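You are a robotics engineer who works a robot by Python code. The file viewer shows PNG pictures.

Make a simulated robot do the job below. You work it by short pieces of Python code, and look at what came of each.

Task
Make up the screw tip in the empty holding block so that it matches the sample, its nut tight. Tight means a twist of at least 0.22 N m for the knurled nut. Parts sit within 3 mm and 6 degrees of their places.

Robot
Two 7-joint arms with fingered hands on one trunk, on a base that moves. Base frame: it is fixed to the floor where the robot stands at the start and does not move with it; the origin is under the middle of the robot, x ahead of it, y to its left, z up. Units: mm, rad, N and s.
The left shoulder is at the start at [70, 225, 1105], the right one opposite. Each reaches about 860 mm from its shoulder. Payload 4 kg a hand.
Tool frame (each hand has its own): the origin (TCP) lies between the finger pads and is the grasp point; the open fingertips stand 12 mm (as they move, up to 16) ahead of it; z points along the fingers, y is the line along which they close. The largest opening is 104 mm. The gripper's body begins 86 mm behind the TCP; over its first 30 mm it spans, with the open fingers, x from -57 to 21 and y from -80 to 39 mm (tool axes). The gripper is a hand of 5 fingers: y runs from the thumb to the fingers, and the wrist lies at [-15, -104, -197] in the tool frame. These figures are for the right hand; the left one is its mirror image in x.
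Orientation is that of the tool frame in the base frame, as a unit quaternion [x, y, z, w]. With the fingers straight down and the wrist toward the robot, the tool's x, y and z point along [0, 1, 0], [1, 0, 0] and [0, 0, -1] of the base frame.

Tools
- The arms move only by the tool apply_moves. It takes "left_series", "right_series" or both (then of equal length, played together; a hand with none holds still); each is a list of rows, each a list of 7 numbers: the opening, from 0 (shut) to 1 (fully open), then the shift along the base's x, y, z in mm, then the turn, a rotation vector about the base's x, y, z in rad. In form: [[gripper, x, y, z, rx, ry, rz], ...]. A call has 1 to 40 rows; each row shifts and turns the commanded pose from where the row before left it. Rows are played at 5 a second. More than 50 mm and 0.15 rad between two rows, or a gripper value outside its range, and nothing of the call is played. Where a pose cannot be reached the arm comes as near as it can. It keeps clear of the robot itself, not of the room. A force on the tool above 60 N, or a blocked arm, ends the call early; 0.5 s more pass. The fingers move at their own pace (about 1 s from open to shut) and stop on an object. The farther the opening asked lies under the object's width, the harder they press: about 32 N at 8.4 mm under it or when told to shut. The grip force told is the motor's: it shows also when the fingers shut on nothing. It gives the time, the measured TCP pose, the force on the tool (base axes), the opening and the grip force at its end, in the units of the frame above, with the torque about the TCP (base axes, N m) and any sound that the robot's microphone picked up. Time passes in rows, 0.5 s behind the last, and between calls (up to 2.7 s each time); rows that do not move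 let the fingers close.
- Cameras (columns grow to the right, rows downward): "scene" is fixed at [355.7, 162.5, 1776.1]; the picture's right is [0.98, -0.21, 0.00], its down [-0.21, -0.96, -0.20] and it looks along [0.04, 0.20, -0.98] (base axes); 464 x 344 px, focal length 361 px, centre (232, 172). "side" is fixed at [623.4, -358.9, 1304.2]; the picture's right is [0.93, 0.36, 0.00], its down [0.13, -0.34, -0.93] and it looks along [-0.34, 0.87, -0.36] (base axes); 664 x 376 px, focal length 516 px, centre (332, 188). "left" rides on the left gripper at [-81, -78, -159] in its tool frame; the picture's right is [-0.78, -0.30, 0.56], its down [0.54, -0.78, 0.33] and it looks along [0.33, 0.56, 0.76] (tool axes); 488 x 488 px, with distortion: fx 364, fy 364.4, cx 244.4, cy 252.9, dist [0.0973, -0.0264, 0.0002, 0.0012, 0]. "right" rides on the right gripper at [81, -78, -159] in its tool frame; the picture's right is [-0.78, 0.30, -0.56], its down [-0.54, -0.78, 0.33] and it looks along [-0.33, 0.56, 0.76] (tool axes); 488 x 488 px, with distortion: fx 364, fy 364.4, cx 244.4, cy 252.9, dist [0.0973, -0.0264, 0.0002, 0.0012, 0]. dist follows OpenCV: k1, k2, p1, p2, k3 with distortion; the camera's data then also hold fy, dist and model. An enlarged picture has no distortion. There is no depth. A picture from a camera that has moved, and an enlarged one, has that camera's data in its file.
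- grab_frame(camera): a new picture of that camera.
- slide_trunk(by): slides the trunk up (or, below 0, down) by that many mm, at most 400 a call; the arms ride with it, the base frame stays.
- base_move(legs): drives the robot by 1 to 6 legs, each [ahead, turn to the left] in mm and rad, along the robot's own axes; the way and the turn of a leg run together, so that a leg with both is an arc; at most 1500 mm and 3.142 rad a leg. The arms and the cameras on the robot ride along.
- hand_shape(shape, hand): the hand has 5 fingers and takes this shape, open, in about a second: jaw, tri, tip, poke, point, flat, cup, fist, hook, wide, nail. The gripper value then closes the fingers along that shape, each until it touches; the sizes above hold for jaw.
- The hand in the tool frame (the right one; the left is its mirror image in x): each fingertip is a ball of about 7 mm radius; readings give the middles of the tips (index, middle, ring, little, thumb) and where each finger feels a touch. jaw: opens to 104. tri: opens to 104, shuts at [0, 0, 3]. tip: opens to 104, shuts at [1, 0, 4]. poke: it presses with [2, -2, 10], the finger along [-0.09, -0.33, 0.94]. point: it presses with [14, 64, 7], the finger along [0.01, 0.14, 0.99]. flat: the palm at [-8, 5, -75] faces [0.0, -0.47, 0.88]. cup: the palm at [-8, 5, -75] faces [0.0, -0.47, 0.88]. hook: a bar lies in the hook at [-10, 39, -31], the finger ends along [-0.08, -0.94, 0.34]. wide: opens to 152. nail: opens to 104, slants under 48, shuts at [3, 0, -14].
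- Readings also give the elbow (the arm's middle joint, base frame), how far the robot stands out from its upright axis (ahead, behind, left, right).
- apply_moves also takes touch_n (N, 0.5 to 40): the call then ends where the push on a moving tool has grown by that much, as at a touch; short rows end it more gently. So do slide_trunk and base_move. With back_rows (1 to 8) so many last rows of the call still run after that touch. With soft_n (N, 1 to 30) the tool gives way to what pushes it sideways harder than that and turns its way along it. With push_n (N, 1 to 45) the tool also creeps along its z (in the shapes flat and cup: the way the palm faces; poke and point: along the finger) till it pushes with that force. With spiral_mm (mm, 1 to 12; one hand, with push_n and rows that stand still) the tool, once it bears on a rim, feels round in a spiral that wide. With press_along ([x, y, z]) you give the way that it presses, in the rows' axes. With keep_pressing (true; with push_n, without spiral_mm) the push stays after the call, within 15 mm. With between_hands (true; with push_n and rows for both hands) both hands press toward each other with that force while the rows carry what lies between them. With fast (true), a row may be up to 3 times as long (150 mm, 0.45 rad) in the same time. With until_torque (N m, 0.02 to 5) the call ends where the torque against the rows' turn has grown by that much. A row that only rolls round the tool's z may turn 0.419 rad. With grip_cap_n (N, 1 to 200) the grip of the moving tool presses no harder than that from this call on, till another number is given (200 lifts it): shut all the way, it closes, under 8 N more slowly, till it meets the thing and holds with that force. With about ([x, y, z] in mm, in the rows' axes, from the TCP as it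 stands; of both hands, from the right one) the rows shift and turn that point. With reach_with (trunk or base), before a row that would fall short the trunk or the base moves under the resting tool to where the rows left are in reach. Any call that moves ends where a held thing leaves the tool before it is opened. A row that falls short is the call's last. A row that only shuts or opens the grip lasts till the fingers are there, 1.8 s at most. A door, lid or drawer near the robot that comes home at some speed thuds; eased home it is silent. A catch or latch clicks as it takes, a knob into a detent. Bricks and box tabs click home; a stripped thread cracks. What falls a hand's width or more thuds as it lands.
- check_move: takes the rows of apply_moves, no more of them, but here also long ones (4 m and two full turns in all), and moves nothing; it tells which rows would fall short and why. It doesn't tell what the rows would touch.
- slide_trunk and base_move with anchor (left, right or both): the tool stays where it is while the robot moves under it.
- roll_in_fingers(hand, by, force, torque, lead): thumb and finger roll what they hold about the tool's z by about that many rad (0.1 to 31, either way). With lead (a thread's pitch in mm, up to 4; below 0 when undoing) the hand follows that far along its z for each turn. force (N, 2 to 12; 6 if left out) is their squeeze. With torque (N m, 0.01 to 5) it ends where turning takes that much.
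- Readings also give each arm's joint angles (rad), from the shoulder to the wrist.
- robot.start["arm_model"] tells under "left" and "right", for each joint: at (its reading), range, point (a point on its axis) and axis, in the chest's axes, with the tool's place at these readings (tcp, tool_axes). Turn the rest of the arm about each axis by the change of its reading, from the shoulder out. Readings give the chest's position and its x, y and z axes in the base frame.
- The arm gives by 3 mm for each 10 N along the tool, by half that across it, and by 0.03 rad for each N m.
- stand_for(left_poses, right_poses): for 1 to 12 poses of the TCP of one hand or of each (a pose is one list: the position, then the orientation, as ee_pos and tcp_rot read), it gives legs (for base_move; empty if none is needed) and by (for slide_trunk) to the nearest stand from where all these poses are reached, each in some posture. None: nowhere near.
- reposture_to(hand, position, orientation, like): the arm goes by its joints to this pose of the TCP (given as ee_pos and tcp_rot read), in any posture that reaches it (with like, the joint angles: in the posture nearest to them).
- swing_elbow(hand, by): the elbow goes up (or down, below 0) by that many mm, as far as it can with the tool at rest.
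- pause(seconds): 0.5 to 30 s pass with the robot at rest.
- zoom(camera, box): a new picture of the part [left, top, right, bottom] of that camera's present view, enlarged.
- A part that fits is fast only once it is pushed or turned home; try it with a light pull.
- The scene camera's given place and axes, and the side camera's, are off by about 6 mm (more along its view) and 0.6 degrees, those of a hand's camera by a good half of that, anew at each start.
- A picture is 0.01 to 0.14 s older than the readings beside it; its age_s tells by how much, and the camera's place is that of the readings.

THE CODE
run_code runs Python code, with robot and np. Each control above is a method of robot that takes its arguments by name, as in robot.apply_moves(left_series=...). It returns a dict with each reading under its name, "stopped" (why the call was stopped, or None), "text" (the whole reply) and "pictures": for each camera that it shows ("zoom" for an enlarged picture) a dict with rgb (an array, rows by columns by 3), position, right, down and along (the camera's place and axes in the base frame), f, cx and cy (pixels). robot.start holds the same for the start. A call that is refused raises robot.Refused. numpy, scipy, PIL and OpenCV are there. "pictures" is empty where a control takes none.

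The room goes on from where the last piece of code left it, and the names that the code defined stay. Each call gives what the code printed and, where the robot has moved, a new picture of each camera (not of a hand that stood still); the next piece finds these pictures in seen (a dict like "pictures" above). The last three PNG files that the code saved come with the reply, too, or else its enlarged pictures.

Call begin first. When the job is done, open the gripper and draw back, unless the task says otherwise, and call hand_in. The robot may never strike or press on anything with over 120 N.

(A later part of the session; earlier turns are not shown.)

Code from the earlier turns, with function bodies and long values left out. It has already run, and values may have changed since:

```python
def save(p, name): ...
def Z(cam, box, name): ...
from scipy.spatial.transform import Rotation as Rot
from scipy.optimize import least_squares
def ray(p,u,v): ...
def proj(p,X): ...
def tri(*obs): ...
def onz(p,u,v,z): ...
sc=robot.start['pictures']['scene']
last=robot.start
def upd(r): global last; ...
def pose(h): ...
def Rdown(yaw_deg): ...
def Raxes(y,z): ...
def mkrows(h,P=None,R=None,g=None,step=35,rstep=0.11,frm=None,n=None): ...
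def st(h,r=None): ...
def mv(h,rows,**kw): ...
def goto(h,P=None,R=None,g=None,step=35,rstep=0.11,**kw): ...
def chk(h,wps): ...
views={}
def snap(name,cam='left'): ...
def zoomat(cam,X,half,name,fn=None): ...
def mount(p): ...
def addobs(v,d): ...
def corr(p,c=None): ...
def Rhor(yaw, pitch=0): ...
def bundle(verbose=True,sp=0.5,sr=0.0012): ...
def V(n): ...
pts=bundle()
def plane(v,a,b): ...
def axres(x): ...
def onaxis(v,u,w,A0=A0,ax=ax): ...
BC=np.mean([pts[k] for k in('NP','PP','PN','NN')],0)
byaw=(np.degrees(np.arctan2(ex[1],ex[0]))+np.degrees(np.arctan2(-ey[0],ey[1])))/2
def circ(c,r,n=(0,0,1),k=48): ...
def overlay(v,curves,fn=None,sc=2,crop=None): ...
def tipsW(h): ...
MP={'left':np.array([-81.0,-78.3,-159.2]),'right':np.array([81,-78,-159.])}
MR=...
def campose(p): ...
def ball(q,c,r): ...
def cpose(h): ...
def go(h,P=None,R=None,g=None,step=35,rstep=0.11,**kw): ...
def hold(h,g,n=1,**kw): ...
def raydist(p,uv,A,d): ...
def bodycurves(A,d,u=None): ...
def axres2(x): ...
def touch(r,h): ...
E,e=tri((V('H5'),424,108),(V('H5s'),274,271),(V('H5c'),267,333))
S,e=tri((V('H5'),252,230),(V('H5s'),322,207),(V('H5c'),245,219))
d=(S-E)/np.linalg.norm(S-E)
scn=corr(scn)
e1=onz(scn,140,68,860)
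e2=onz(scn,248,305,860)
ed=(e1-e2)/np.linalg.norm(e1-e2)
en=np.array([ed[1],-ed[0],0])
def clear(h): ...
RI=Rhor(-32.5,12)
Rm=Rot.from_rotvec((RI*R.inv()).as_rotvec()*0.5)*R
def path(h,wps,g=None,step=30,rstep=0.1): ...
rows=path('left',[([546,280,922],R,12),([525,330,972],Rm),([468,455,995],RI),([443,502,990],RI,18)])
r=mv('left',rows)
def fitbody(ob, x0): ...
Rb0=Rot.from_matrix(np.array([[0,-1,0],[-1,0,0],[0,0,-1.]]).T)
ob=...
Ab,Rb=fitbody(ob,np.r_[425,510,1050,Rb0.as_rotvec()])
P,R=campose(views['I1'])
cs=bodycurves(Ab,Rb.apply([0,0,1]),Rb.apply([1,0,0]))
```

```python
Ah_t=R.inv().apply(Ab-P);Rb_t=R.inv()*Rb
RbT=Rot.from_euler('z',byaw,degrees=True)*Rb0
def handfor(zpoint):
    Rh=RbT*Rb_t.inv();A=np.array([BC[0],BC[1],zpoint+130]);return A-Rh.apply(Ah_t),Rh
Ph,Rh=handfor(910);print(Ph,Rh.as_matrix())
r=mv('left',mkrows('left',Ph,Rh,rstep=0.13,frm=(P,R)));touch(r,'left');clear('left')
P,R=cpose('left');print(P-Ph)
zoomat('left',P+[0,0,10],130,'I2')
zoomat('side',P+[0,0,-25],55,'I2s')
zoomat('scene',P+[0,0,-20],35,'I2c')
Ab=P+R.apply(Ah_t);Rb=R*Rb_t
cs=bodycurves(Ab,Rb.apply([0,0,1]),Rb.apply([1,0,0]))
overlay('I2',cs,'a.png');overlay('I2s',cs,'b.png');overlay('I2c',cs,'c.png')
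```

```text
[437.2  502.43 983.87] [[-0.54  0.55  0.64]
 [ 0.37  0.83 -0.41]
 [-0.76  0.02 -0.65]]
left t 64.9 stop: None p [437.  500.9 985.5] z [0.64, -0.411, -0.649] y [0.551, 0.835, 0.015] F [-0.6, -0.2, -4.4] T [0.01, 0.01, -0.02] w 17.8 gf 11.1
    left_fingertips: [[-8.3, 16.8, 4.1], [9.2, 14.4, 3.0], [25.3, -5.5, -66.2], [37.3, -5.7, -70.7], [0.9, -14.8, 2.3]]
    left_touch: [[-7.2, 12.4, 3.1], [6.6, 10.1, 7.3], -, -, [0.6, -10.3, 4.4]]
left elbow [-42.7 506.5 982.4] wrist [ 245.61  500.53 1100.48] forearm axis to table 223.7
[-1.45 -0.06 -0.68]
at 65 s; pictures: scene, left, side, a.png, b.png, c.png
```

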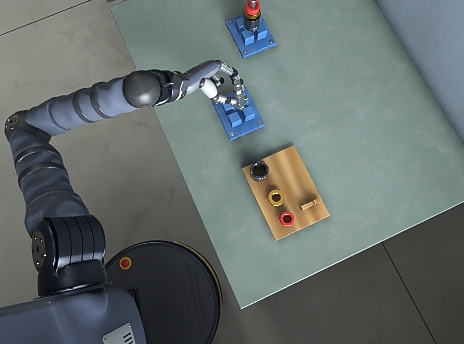

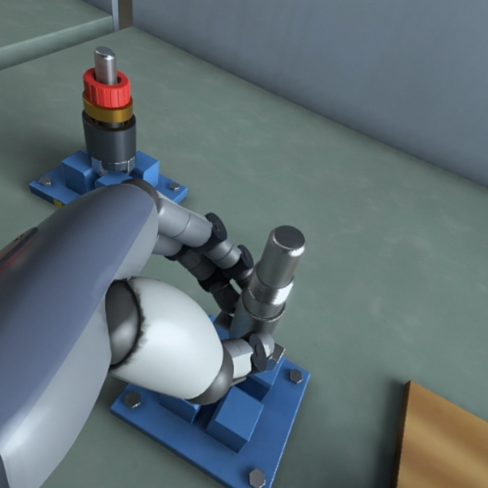

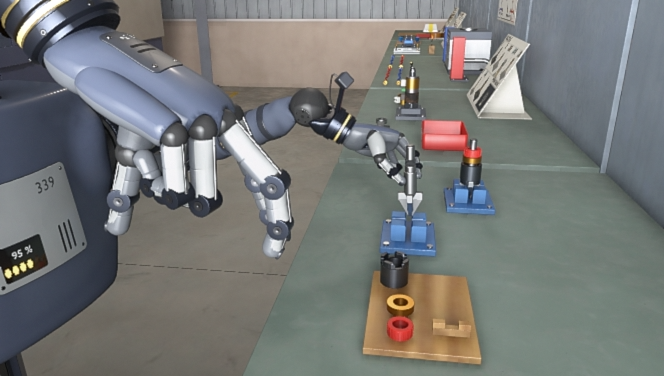

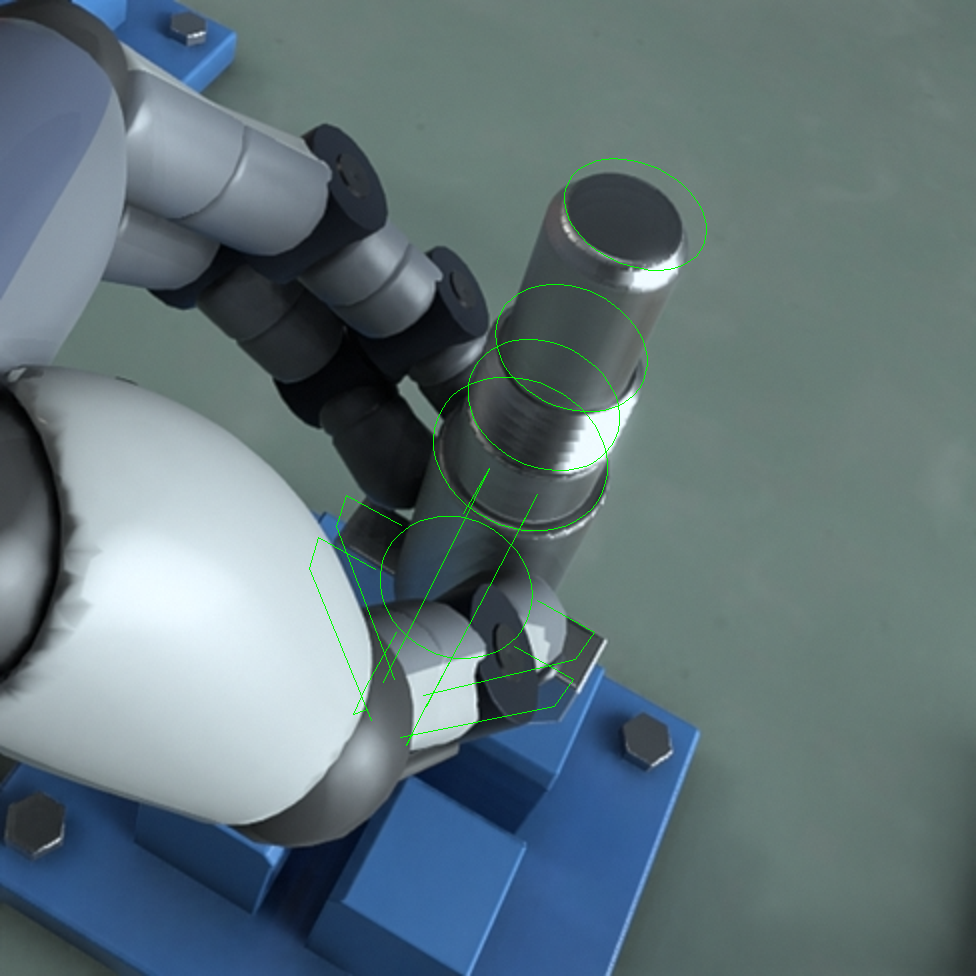

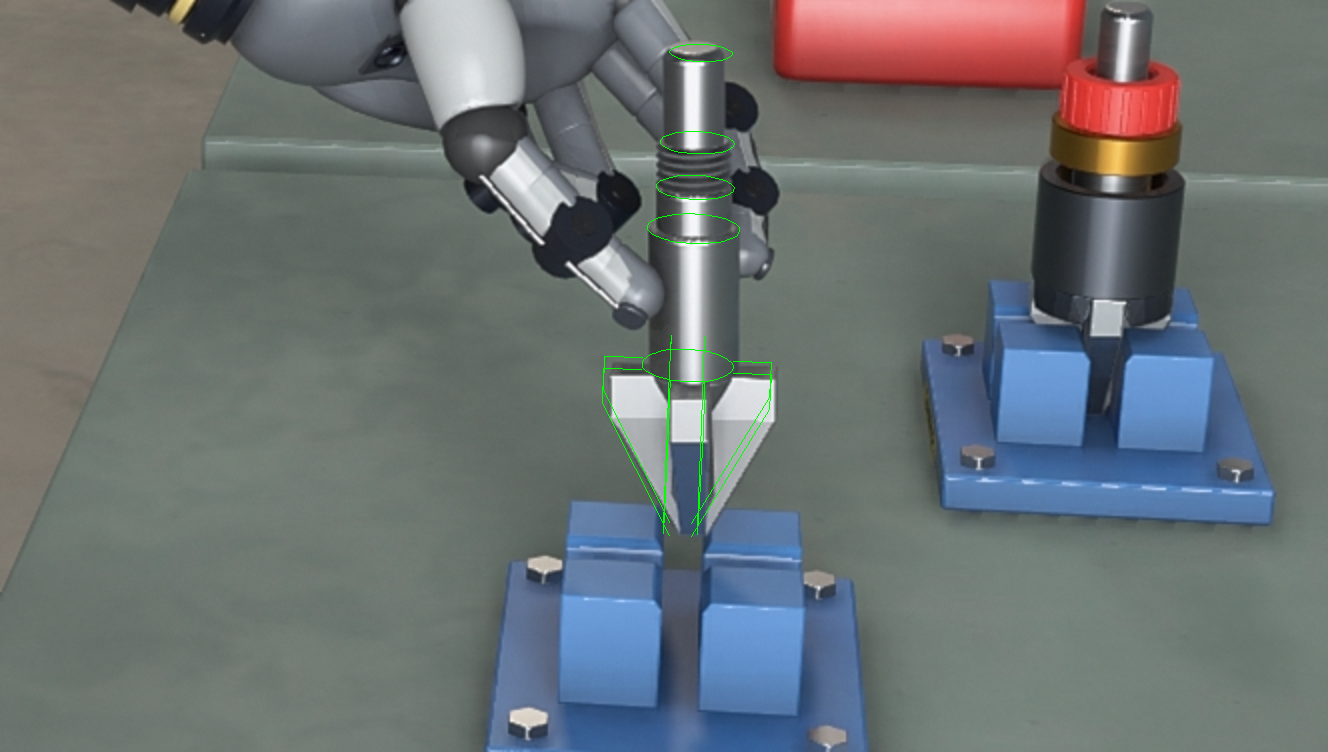

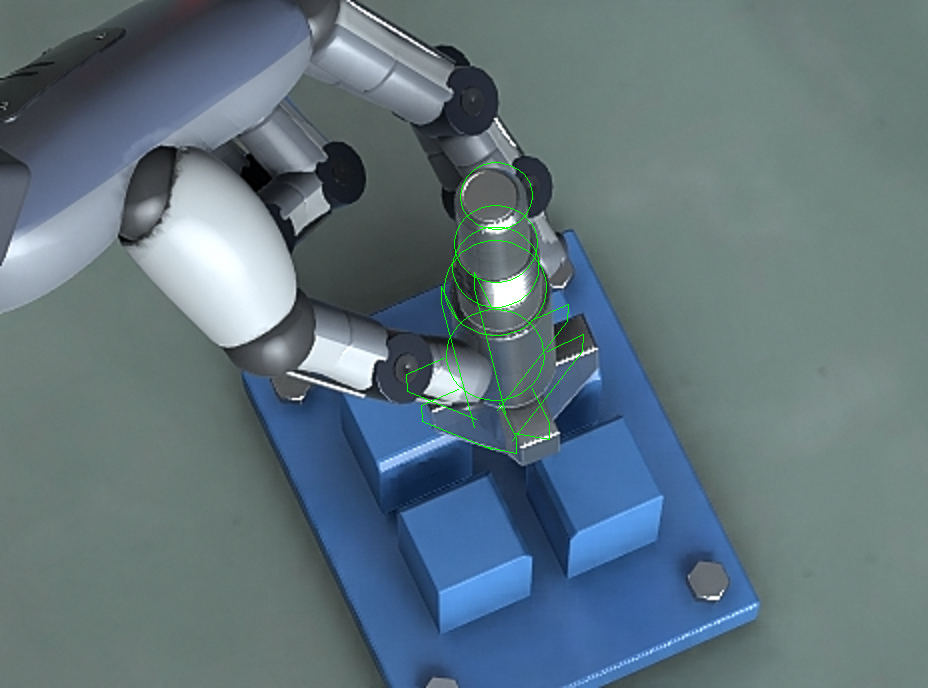

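```python
ob=[('I2',(311,110),[0,0,-5]),('I2s',(346.5,24),[0,0,-5]),('I2c',(244.5,97.5),[0,0,-5]),('I2s',(346,266),[4,0,128]),
('I2s',(336,200),[22,4.5,82.3]),('I2s',(354,200),[22,-4.5,82.3]),('I2c',(261,222),[22,4.5,82.3]),('I2c',(279,215),[22,-4.5,82.3]),
('I2s',(305,188),[4.5,22,82.3]),('I2s',(387,190),[4.5,-22,82.3]),('I2c',(298,174),[4.5,-22,82.3]),('I2c',(216,205),[4.5,22,82.3])]
Ab,Rb=fitbody(ob,np.r_[Ab,Rb.as_rotvec()])
print(Ab,Ab+Rb.apply([0,0,128]),np.degrees((Rb*RbT.inv()).as_rotvec()))
# the same cameras' reading of the block, as a check
for a,b in [((272,283),(145,194)),((409,291),None),((264,360),None)]: pass
print(proj(V('I2s'),[pts[k] for k in('NP','PP','NN','PN')]),proj(V('I2c'),[pts['PN']]),proj(V('I2'),[pts['PN'],pts['NP']]))
```

```text
[ 0.26 -0.27  0.31  0.78 -0.29  0.12  0.27  1.33 -0.01 -0.42 -0.28 -0.23  0.14  0.32 -0.34  0.42 -0.17 -0.23  0.91 -0.43 -0.08 -0.86 -0.54  0.15]
[ 439.    502.32 1038.6 ] [445.53 498.38 910.82] [-1.69 -2.97 -2.81]
[[272.17 283.44]
 [409.51 290.68]
 [264.15 360.4 ]
 [414.3  369.02]] [[353.41 289.41]] [[325.15 367.46]
 [ 19.   410.51]]
at 65 s; pictures: none, as the robot has not moved
```

```python
Ah_t=R.inv().apply(Ab-P);Rb_t=R.inv()*Rb
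Ph,Rh=handfor(908);Ph=Ph+np.array([-0.84,0.54,0])*1.0
rows=mkrows('left',Ph,Rh,frm=(P,R),n=1)+[[0,0,0,0,0,0,0]]+[[0,0,0,-5,0,0,0]]*8
r=mv('left',rows,touch_n=5);touch(r,'left')
P,R=cpose('left');print(P,P-Ph)
zoomat('left',P+[0,0,10],130,'I3','a.png')
zoomat('side',[443,502,950],55,'I3s','b.png')
zoomat('scene',[443,502,940],35,'I3c','c.png')
```

```text
left t 67.4 stop: None p [438.3 503.9 945.2] z [0.621, -0.365, -0.694] y [0.515, 0.857, 0.01] F [0.0, 0.2, -4.5] T [0.02, -0.01, 0.03] w 17.8 gf 11.9
    left_fingertips: [[-8.3, 16.8, 4.1], [9.2, 14.4, 3.0], [25.3, -5.5, -66.2], [37.3, -5.7, -70.7], [0.3, -15.5, 2.8]]
    left_touch: [[-6.4, 13.1, 2.4], [5.9, 11.5, 7.8], -, -, [-1.4, -9.8, 4.4]]
[435.56 503.74 944.56] [  0.24  -0.26 -38.3 ]
at 67 s; pictures: scene, left, side, a.png, b.png, c.png
```

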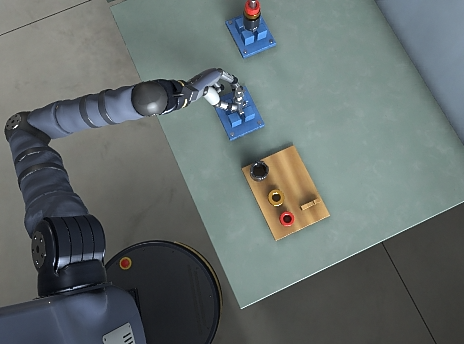

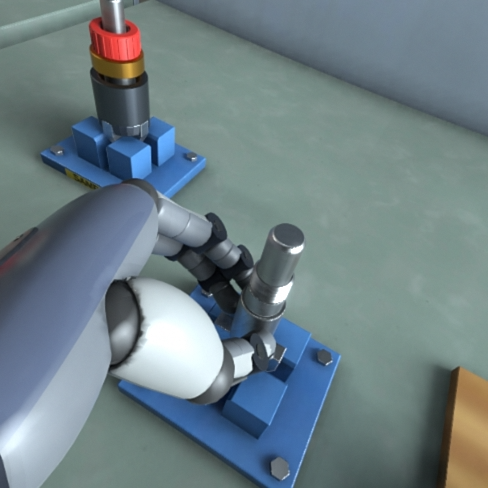

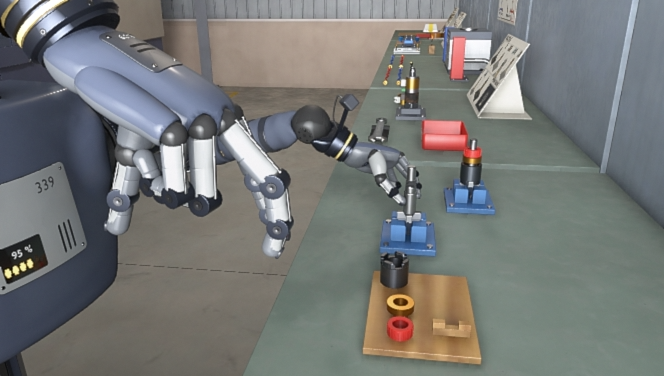

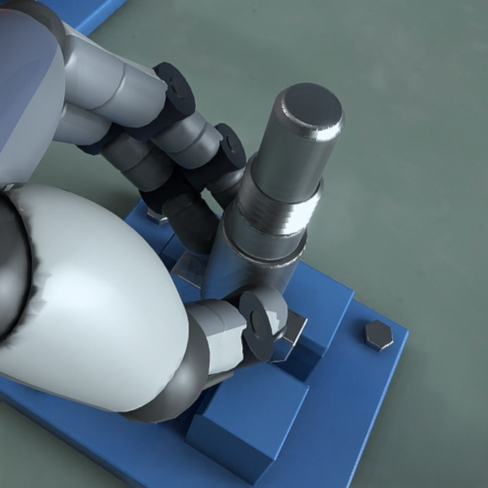

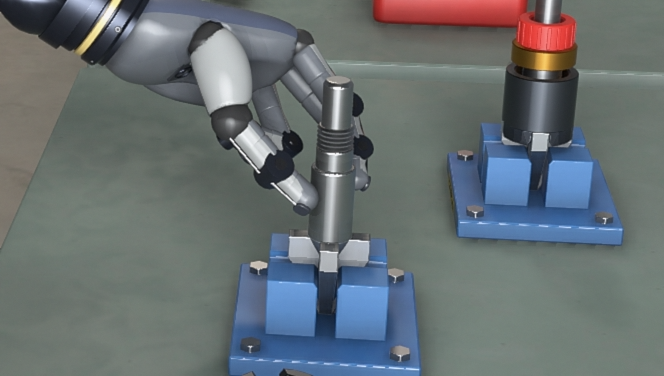

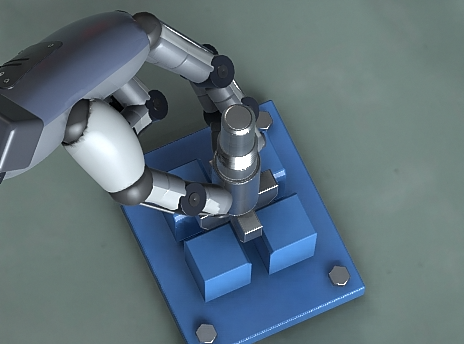

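```python
r=mv('left',[[0,0,0,-1.5,0,0,0]]*8,touch_n=5);touch(r,'left')
P,R=cpose('left');print(P)
zoomat('side',[443,502,950],55,'I4s','b.png')
```

```text
left t 68.8 stop: stopped in row 4 (left hand): the force on the tool changed by as much as was asked; the commanded pose now lies on the row's line, as far along as the tool got p [437.5 502.4 944.7] z [0.619, -0.364, -0.696] y [0.515, 0.857, 0.01] F [0.7, -0.5, -1.6] T [0.01, 0.0, 0.02] w 17.6 gf 11.9
    left_fingertips: [[-8.3, 16.8, 4.1], [9.2, 14.4, 3.0], [25.3, -5.5, -66.2], [37.3, -5.7, -70.7], [0.3, -15.5, 2.8]]
    left_touch: [[-7.2, 13.2, 2.8], [6.2, 10.9, 7.9], -, -, [-1.0, -11.2, 4.4]]
[437.68 502.85 943.73]
at 69 s; pictures: scene, side, b.png
```

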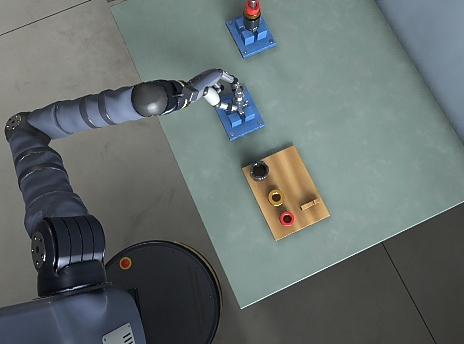

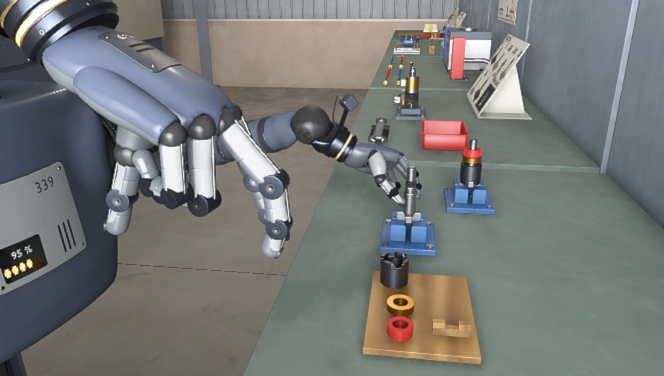

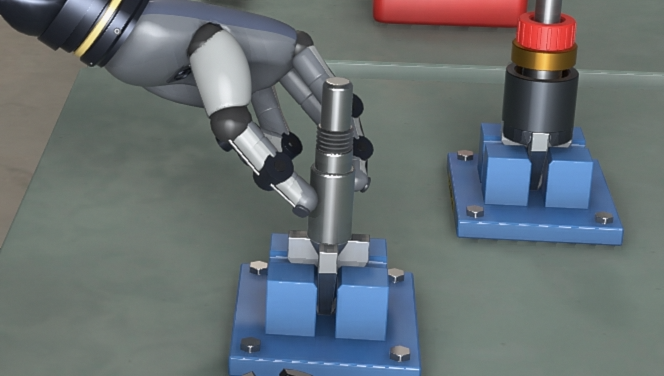

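```python
hold('left',0.35); hold('left',0.65)
P,R=cpose('left')
zt=R.apply([0,0,1])
go('left',P-zt*70,None,step=15)
zoomat('left',[443,502,955],110,'J1','a.png')
zoomat('side',[470,580,950],65,'J1s','b.png')
zoomat('scene',[443,502,940],35,'J1c','c.png')
```

```text
left t 70.7 stop: None p [437.6 502.5 944.5] z [0.621, -0.363, -0.695] y [0.514, 0.858, 0.012] F [-0.2, 0.1, -0.7] T [-0.02, 0.02, -0.03] w 36.3 gf 0.1
left t 71.5 stop: None p [437.6 502.5 944.6] z [0.621, -0.363, -0.695] y [0.514, 0.858, 0.012] F [-0.4, 0.0, 0.6] T [0.0, -0.06, 0.01] w 66.8 gf 0.0
left t 72.9 stop: None p [394.1 528.4 992.6] z [0.62, -0.364, -0.695] y [0.515, 0.857, 0.01] F [0.0, -0.4, 0.3] T [-0.01, -0.02, -0.01] w 66.8 gf 0.1
   cam-pose [394.06 528.96 990.8 ] err [-0.25  0.61 -1.38] None
at 73 s; pictures: scene, left, side, a.png, b.png, c.png
```

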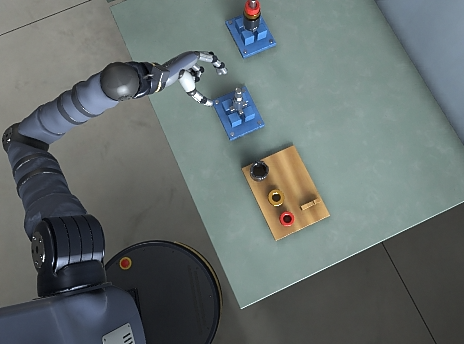

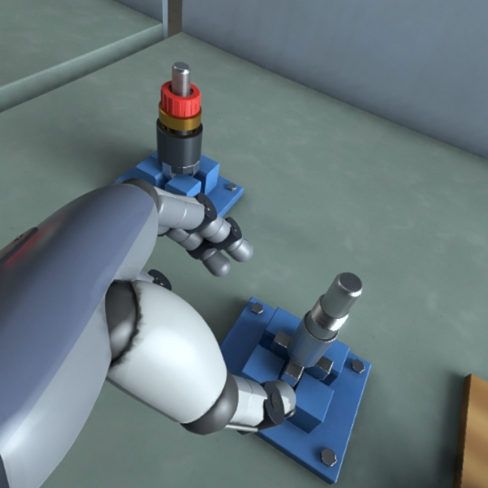

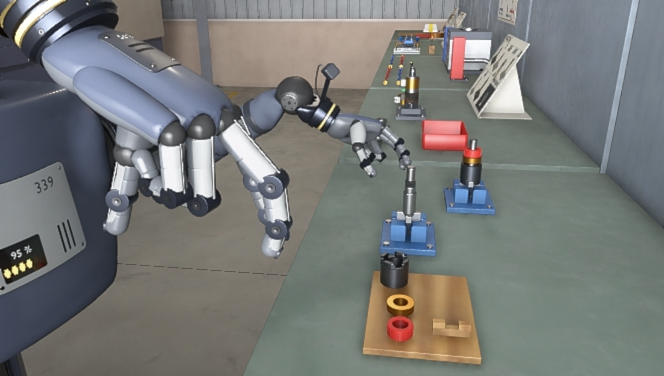

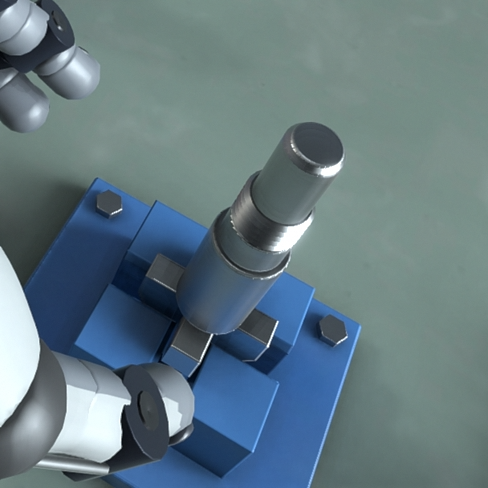

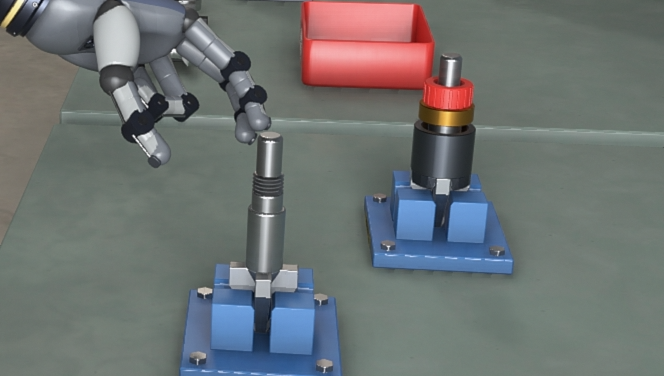

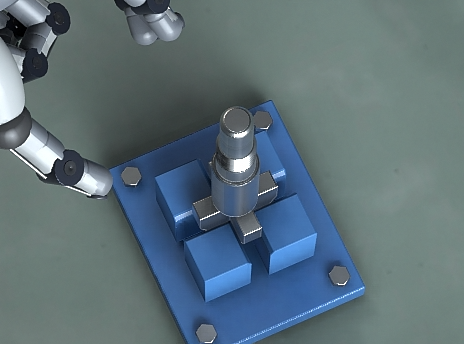

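```python
print(tri((V('J1'),317,143),(V('J1s'),270,135),(V('J1c'),236,121)))
print('sample top here',proj(V('J1s'),pts['ST']))
ob=[('J1',(317,143),[0,0,-5]),('J1s',(270,135),[0,0,-5]),('J1c',(236,121),[0,0,-5]),
('J1s',(256,280),[22,4.5,82.3]),('J1s',(271,280),[22,-4.5,82.3]),('J1c',(245,236),[22,4.5,82.3]),('J1c',(262,229),[22,-4.5,82.3]),
('J1',(268,347),[22,4.5,82.3]),('J1',(279,321),[22,-4.5,82.3]),('J1',(158,253),[-22,-4.5,82.3]),('J1',(146,275),[-22,4.5,82.3]),('J1',(171,346),[-4.5,22,82.3]),('J1',(200,362),[4.5,22,82.3])]
Ab,Rb=fitbody(ob,np.r_[442,502,1000,RbT.as_rotvec()])
print(Ab+Rb.apply([0,0,-5]),Ab+Rb.apply([0,0,82.3]),Ab+Rb.apply([0,0,128]),np.degrees((Rb*RbT.inv()).as_rotvec()))
cs=bodycurves(Ab,Rb.apply([0,0,1]),Rb.apply([1,0,0]))
overlay('J1',cs,'a.png')
```

```text
(array([ 442.11,  501.61, 1005.1 ]), array([0.43, 0.33, 0.12]))
sample top here [[451.21  54.75]]
[-0.37  0.62  0.34  0.31  0.19  0.07  0.34 -0.65  0.06 -0.16  0.08 -0.14 -0.42 -0.05  0.51 -0.4   0.02  0.47 -0.04 -0.04  0.07 -0.35  0.29  0.37
 -0.58  0.26]
[ 442.24  501.71 1004.48] [442.37 500.93 917.19] [442.45 500.52 871.49] [-0.51 -0.09 -0.53]
at 73 s; pictures: a.png
```

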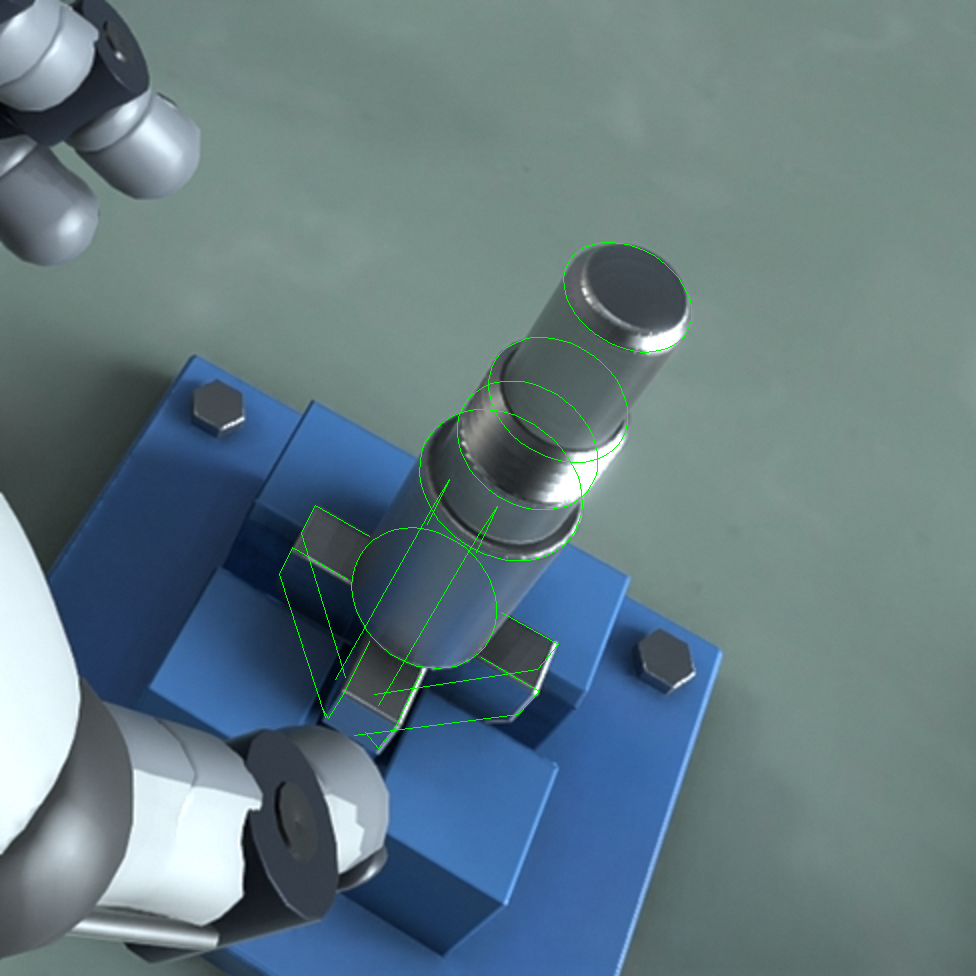

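```python
AX=np.array([442.3,501.6])
go('left',[370,560,1090],Rhor(-32.5,50))
HO=np.array([470,170,1030.])
def RhoR(a): a=np.radians(a);return Raxes([np.cos(a),0,-np.sin(a)],[0,1,0])
def RhoL(a): a=np.radians(a);return Raxes([np.cos(a),0,-np.sin(a)],[0,-1,0])
chk('right',[([450,250,1040],Rdown(45)),([460,332,1000],Rdown(50)),([460,332,897],Rdown(50)),([460,332,980],Rdown(50)),(HO,RhoR(-10))])
for a in(50,70,90):
    chk('left',[(HO+[0,150,40],RhoL(a)),(HO+[0,20,0],RhoL(a)),(HO+[0,120,30],RhoL(a)),([442,450,1070],Rdown(0))])
```

```text
left t 74.2 stop: None p [ 371.3  560.6 1091.9] z [0.539, -0.349, -0.767] y [0.537, 0.843, -0.005] F [-0.5, 0.0, -0.2] T [0.0, 0.01, 0.0] w 66.8 gf 0.0
   cam-pose [ 370.51  560.51 1090.2 ] err [0.51 0.51 0.2 ] [-0.24  0.15  0.11]
right hand would fall short: row 2, 3, 4 (row 2: the arm would meet the robot's body; short by 29.0 mm and 0.035 rad; another posture of the arm reaches the last pose; with reach_with the robot looks for a place from which the rows are in reach)
right fingertips at the last pose, as now bent (base frame): [[526.0, 174.0, 1047.0], [530.0, 175.0, 1030.0], [468.0, 116.0, 1003.0], [469.0, 109.0, 992.0], [411.0, 173.0, 1018.0]]
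every row is in reach
left fingertips at the last pose, as now bent (base frame): [[482.0, 441.0, 1066.0], [482.0, 458.0, 1066.0], [433.0, 474.0, 1125.0], [432.0, 485.0, 1132.0], [399.0, 449.0, 1067.0]]
every row is in reach
left fingertips at the last pose, as now bent (base frame): [[482.0, 441.0, 1066.0], [482.0, 458.0, 1066.0], [433.0, 474.0, 1125.0], [432.0, 485.0, 1132.0], [399.0, 449.0, 1067.0]]
every row is in reach
left fingertips at the last pose, as now bent (base frame): [[482.0, 441.0, 1066.0], [482.0, 458.0, 1066.0], [433.0, 474.0, 1125.0], [432.0, 485.0, 1132.0], [399.0, 449.0, 1067.0]]
at 74 s; pictures: scene, left, side
```

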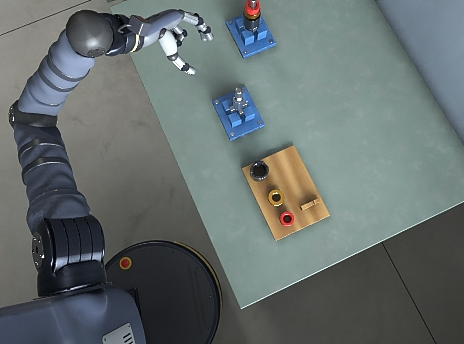

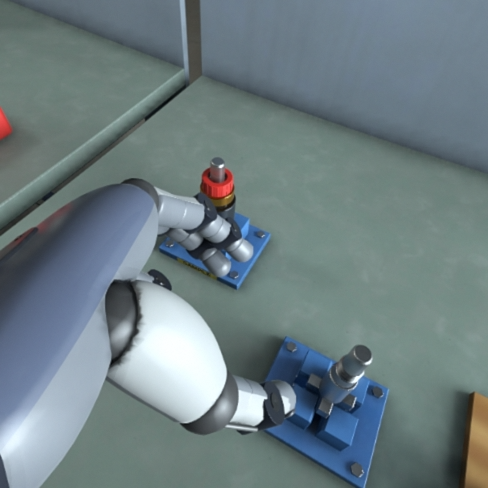

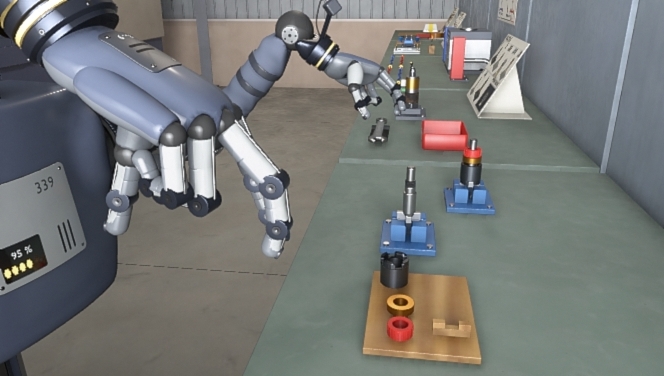

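```python
for yw in(65,80,95,110):
    print(yw);chk('right',[([470,200,1040],Rdown(yw)),([460,332,980],Rdown(yw)),([460,332,897],Rdown(yw)),([460,332,960],Rdown(yw)),(HO,RhoR(-10))])
q=lambda P,R:list(map(float,P))+R.as_quat().tolist()
print(robot.stand_for(right_poses=[q([460,332,897],Rdown(60)),q([460,332,980],Rdown(60))])['text'])
```

```text
65
right hand would fall short: row 2, 3, 4 (row 2: the arm would meet the robot's body; short by 17.0 mm and 0.0 rad; another posture of the arm reaches the last pose; with reach_with the robot looks for a place from which the rows are in reach)
right fingertips at the last pose, as now bent (base frame): [[526.0, 174.0, 1047.0], [530.0, 175.0, 1030.0], [468.0, 116.0, 1003.0], [469.0, 109.0, 992.0], [411.0, 173.0, 1018.0]]
80
right hand would fall short: row 2, 3, 4 (row 2: the arm would meet the robot's body; short by 21.0 mm and 0.0 rad; another posture of the arm reaches the last pose; with reach_with the robot looks for a place from which the rows are in reach)
right fingertips at the last pose, as now bent (base frame): [[526.0, 174.0, 1047.0], [530.0, 175.0, 1030.0], [468.0, 116.0, 1003.0], [469.0, 109.0, 992.0], [411.0, 173.0, 1018.0]]
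95
right hand would fall short: row 2, 3, 4 (row 2: the arm would meet the robot's body; short by 37.0 mm and 0.0 rad; another posture of the arm reaches the last pose; with reach_with the robot looks for a place from which the rows are in reach)
right fingertips at the last pose, as now bent (base frame): [[526.0, 174.0, 1047.0], [530.0, 175.0, 1030.0], [468.0, 116.0, 1003.0], [469.0, 109.0, 992.0], [411.0, 173.0, 1018.0]]
110
right hand would fall short: row 2, 3, 4, 5 (row 2: the arm would meet the robot's body; short by 62.0 mm and 0.0 rad; another posture of the arm reaches the last pose; with reach_with the robot looks for a place from which the rows are in reach)
right fingertips at the last pose, as now bent (base frame): [[526.0, 174.0, 1047.0], [530.0, 175.0, 1030.0], [468.0, 116.0, 1003.0], [469.0, 109.0, 992.0], [411.0, 173.0, 1018.0]]
legs: [[0.0, 0.785], [106.1, 0.0], [0.0, -0.785]]
by: 0.0
at 74 s; pictures: scene, side
```

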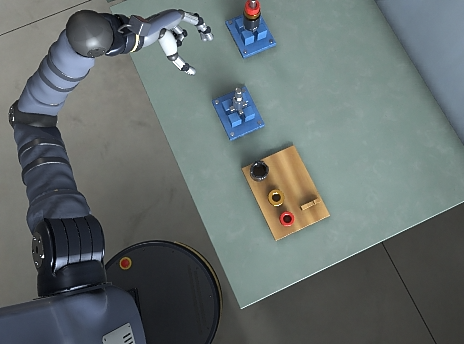

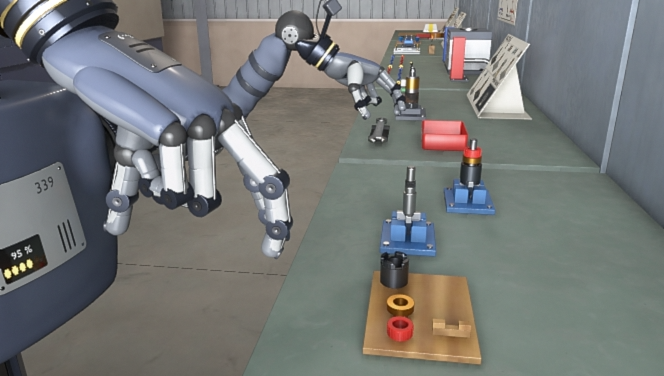

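```python
r=upd(robot.base_move(legs=[[0,0.35]]));print(r['stopped'],r['robot x, y, heading']);st('left');st('right')
HO=np.array([490,220,1030.])
Rz=Rot.from_euler('z',20,degrees=True)
chk('right',[([450,250,1040],Rdown(45)),([460,332,1000],Rdown(55)),([460,332,897],Rdown(55)),([460,332,980],Rdown(55)),(HO,Rz*RhoR(-10))])
zoomat('left',[443,502,940],110,'K1')
overlay('K1',cs+[np.array([pts[k]]) for k in('NP','PP','NN','PN')],'a.png')
```

```text
None [-0.5, -2.1, 0.345]
left t 76.0 stop: None p [ 158.4  652.  1091.2] z [0.627, -0.144, -0.766] y [0.218, 0.976, -0.005] F [-0.6, -0.7, 0.0] T [-0.01, -0.03, -0.03] w 66.8 gf 0.1
right t 76.0 stop: None p [ 429.6   45.6 1151.4] z [0.0, 0.004, -1.0] y [0.87, 0.494, 0.002] F [0.4, -1.2, -0.2] T [-0.02, -0.01, 0.02] w 101.9 gf 0.0
every row is in reach
right fingertips at the last pose, as now bent (base frame): [[542.0, 243.0, 1046.0], [545.0, 245.0, 1030.0], [507.0, 168.0, 1003.0], [510.0, 162.0, 992.0], [434.0, 203.0, 1018.0]]
at 76 s; pictures: scene, right, left, side, a.png
```

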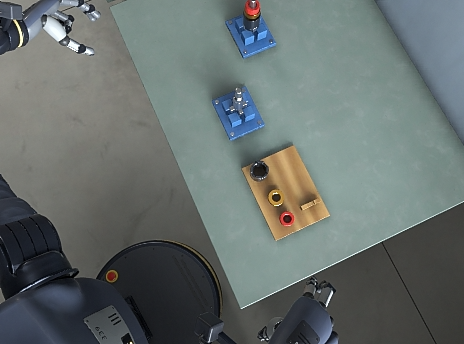

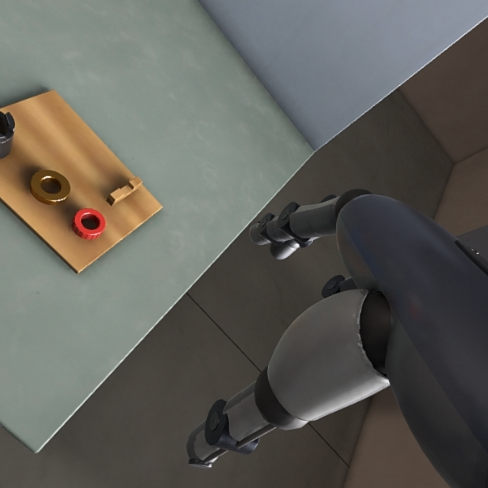

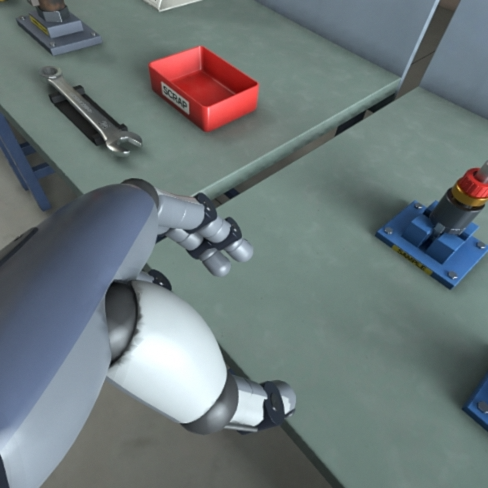

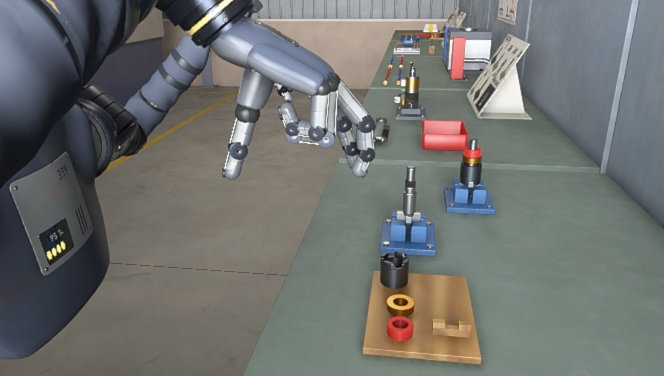

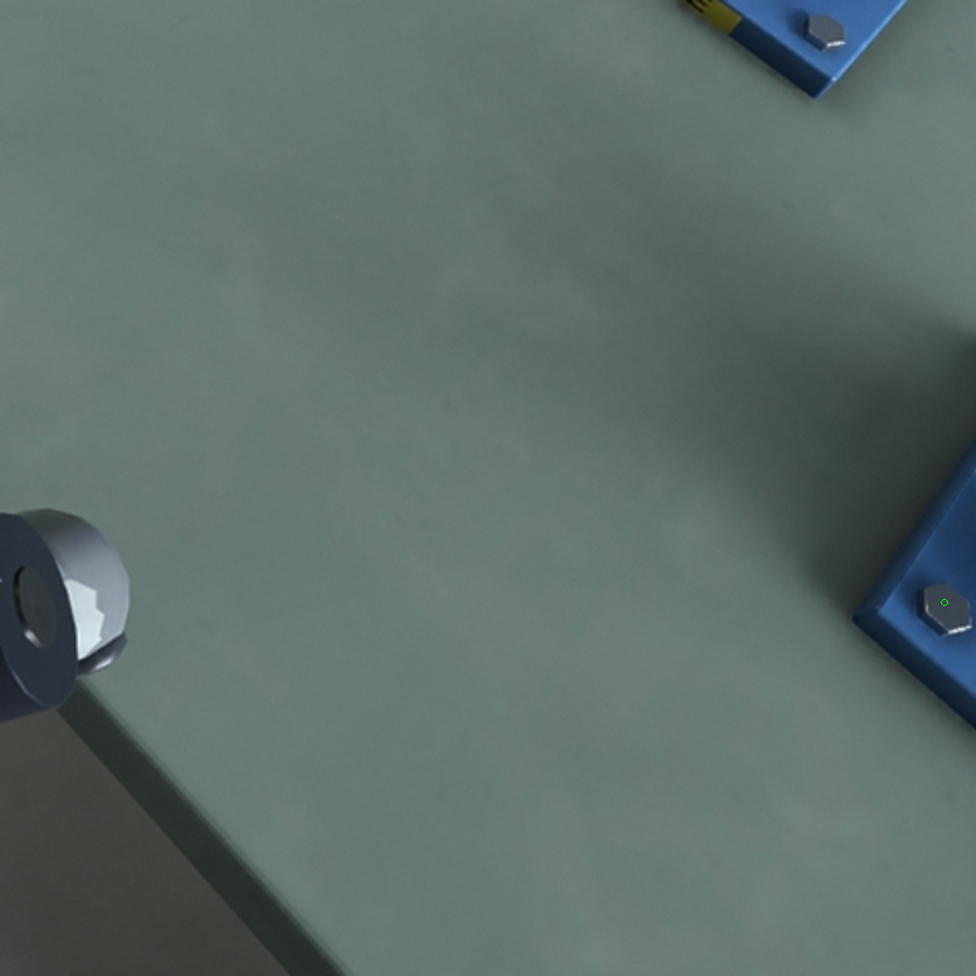

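```python
print(pose('right')[0],cpose('right')[0])
go('right',[470,200,1040],Rdown(30))
mount(zoomat('right',[490,290,885],140,'R1','a.png'))
go('right',[450,290,1010],Rdown(80))
mount(zoomat('right',[470,330,885],150,'R2','b.png'))
go('right',[460,332,985],Rdown(55),g=0.65)
mount(zoomat('right',[470,330,885],150,'R3','c.png'))
```

```text
[ 429.6   45.6 1151.4] [ 429.8    45.75 1149.48]
right t 77.6 stop: None p [ 471.9  201.3 1040.7] z [-0.002, 0.001, -1.0] y [0.87, 0.494, -0.001] F [-0.6, 0.5, 0.3] T [0.01, -0.01, 0.02] w 101.9 gf 0.0
   cam-pose [ 470.91  202.14 1039.3 ] err [ 0.91  2.14 -0.7 ] [ 0.09  0.03 -0.3 ]
mount [  82.08  -78.83 -157.48] [[-0.7758, 0.297, -0.5567], [-0.5357, -0.7762, 0.3326], [-0.3334, 0.5562, 0.7612]]
right t 79.7 stop: None p [ 449.8  287.  1011.5] z [-0.004, -0.002, -1.0] y [0.167, 0.986, -0.002] F [0.1, -0.9, -0.2] T [0.0, 0.0, 0.0] w 101.9 gf 0.0
   cam-pose [ 450.65  287.23 1009.2 ] err [ 0.65 -2.77 -0.8 ] [0.04 0.09 0.29]
mount [  80.63  -77.97 -156.31] [[-0.7757, 0.2936, -0.5588], [-0.5338, -0.7774, 0.3325], [-0.3367, 0.5562, 0.7597]]
right t 81.9 stop: None p [459.5 333.  987.4] z [-0.004, -0.001, -1.0] y [0.571, 0.821, -0.003] F [0.7, 0.5, 0.0] T [-0.03, -0.01, 0.03] w 66.9 gf 0.1
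   cam-pose [458.72 332.45 986.56] err [-1.28  0.45  1.56] [-0.04  0.07  0.27]
mount [  81.64  -79.3  -157.79] [[-0.7747, 0.296, -0.5588], [-0.5359, -0.7765, 0.3317], [-0.3357, 0.5564, 0.7601]]
at 82 s; pictures: scene, right, side, a.png, b.png, c.png
```

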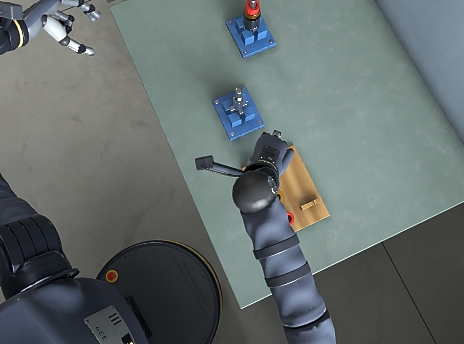

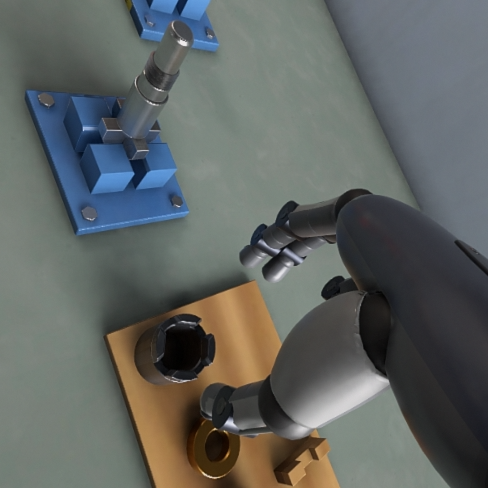

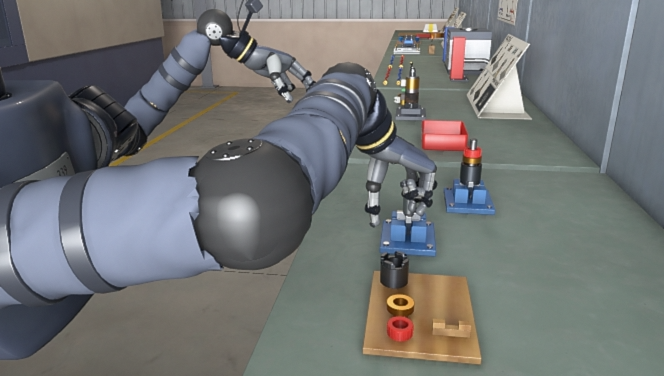

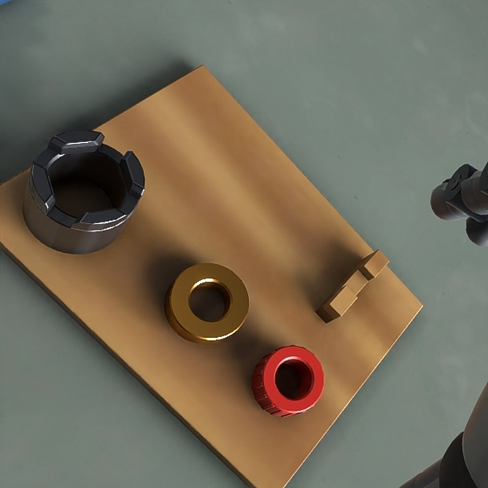

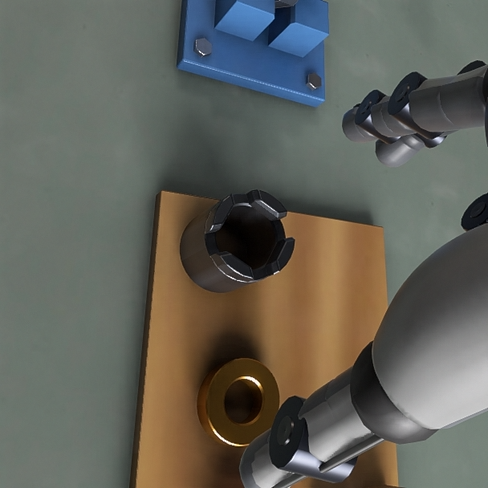

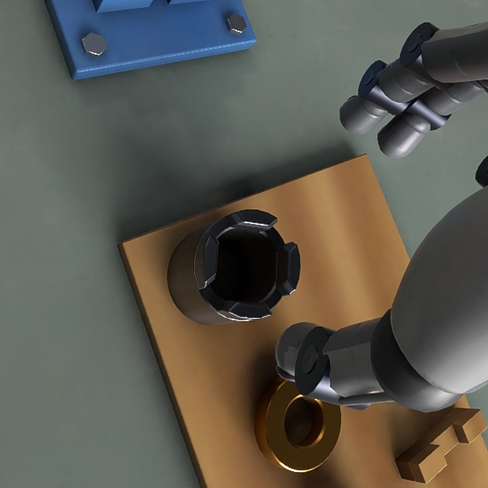

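```python
MP['right']=np.array([81.2,-78.7,-157.4])
MR['right']=Rot.from_matrix(np.array([[-0.7757,0.2957,-0.5576],[-0.5349,-0.777,0.332],[-0.335,0.5558,0.7608]]).T)
addobs('R1',dict(bPP=(202,65),bPN=(423,305),gold=(209,300),red=(294,379)))
addobs('R2',dict(NN=(203,46),PN=(314,80),bNP=(161,191),bPP=(383,227),gold=(244,401)))
addobs('R3',dict(NN=(95,42),PN=(237,22),bNP=(120,244),bPP=(365,153),gold=(304,421)))
addobs('J1',dict(TOP=(317,143),PP=(109,202),PN=(333,329)))
addobs('J1s',dict(TOP=(270,135),NP=(205,291),PP=(320,298),NN=(198,357),PN=(325,364),ST=(451,55)))
addobs('J1c',dict(TOP=(236,121),NP=(131,175),PN=(339,274),NN=(206,332)))
pts=bundle()
BC=np.mean([pts[k] for k in('NP','PP','PN','NN')],0);print(BC)
def ringcurves(C,Rr,H=32,Hc=40,ro=22.5,ri=15.5,w=5.5):
    # C: middle of the plain end; Rr z toward the claws; x through a slot
    z=Rr.apply([0,0,1]);cs=[circ(C,ro,z),circ(C+H*z,ro,z),circ(C,ri,z)]
    for k in range(4):
        Rk=Rr*Rot.from_euler('z',90*k,degrees=True)
        a=np.linspace(np.arcsin(w/ro),np.pi/2-np.arcsin(w/ro),9)
        L=[[ro*np.cos(a[0]),ro*np.sin(a[0]),H]]+[[ro*np.cos(t),ro*np.sin(t),Hc] for t in a]+[[ro*np.cos(a[-1]),ro*np.sin(a[-1]),H]]
        cs.append(C+Rk.apply(L))
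    return cs
C0=np.array([459.5,332,870]);Rr0=Rot.from_euler('z',25,degrees=True)
overlay('R1',ringcurves(C0,Rr0),'a.png',sc=4,crop=(0,100,170,270));overlay('R3',ringcurves(C0,Rr0),'b.png',sc=4,crop=(150,180,320,350));overlay('D1',ringcurves(C0,Rr0),'c.png',sc=4,crop=(160,318,330,488))
```

```text
cost 219.887923377675 n 128
left [-0.65  1.66  1.82] [-0.23  0.07 -0.1 ] [0.72 0.63 0.7 ]
right [-2.44 -4.26 -2.37] [-0.29 -0.05 -0.06] [0.9  0.96 0.76]
side [ 4.61  5.96 -5.95] [ 0.12 -0.37  0.47] [1.59 2.   1.86]
scene [6.65 4.3  6.98] [ 0.44 -0.48 -0.46] [2.14 2.29 1.56]
NN [415.8  445.55 873.68] [0.4  0.37 0.52]
NP [393.85 540.79 873.85] [0.43 0.43 0.54]
PN [491.65 462.9  873.6 ] [0.42 0.34 0.51]
PP [469.87 558.19 873.5 ] [0.44 0.43 0.54]
ST [ 524.57  722.38 1004.93] [0.63 0.68 0.58]
TOP [ 442.28  502.03 1004.28] [0.47 0.45 0.53]
bNN [465.12 159.42 869.54] [0.54 0.59 0.84]
bNP [420.56 352.02 868.41] [0.42 0.42 0.65]
bPN [609.46 191.49 870.01] [0.6  0.55 0.84]
bPP [565.43 385.11 868.9 ] [0.47 0.37 0.65]
gold [488.46 260.43 881.98] [0.45 0.42 0.72]
red [502.22 203.99 886.  ] [0.5  0.5  0.79]
B0 0.2 [-0.41 -0.02  0.28] | B1 0.25 [-0.14 -0.1   0.44] | B2 0.22 [ 0.55  0.09 -0.15] | B3 0.16 [-0.1  -0.14 -0.07] | B4 0.39 [ 0.07 -0.22 -0.15] | B6 0.17 [0.52 0.29 0.04] | D1 0.34 [-0.72  0.2  -0.23] | D2 0.55 [-0.27 -0.43 -1.12] | D3 0.35 [ 1.13 -0.3   0.73] | J1 0.26 [-0.41  0.19  0.09] | J1c 0.5 [0. 0. 0.] | J1s 0.45 [0. 0. 0.] | R1 0.37 [0.05 0.42 0.2 ] | R2 0.24 [-0.14 -0.43 -0.03] | R3 0.65 [-0.01 -0.16 -0.27] | S1 0.42 [0. 0. 0.] | S2 0.57 [0. 0. 0.] | S5 0.54 [0. 0. 0.] | S6 0.4 [0. 0. 0.] | S7 0.38 [0. 0. 0.] | S8 0.88 [0. 0. 0.] | SA1 0.13 [-0.23  0.51  0.21] | SA2 0.3 [0.52 0.29 0.04] | 
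[442.8  501.86 873.66]
at 82 s; pictures: a.png, b.png, c.png
```

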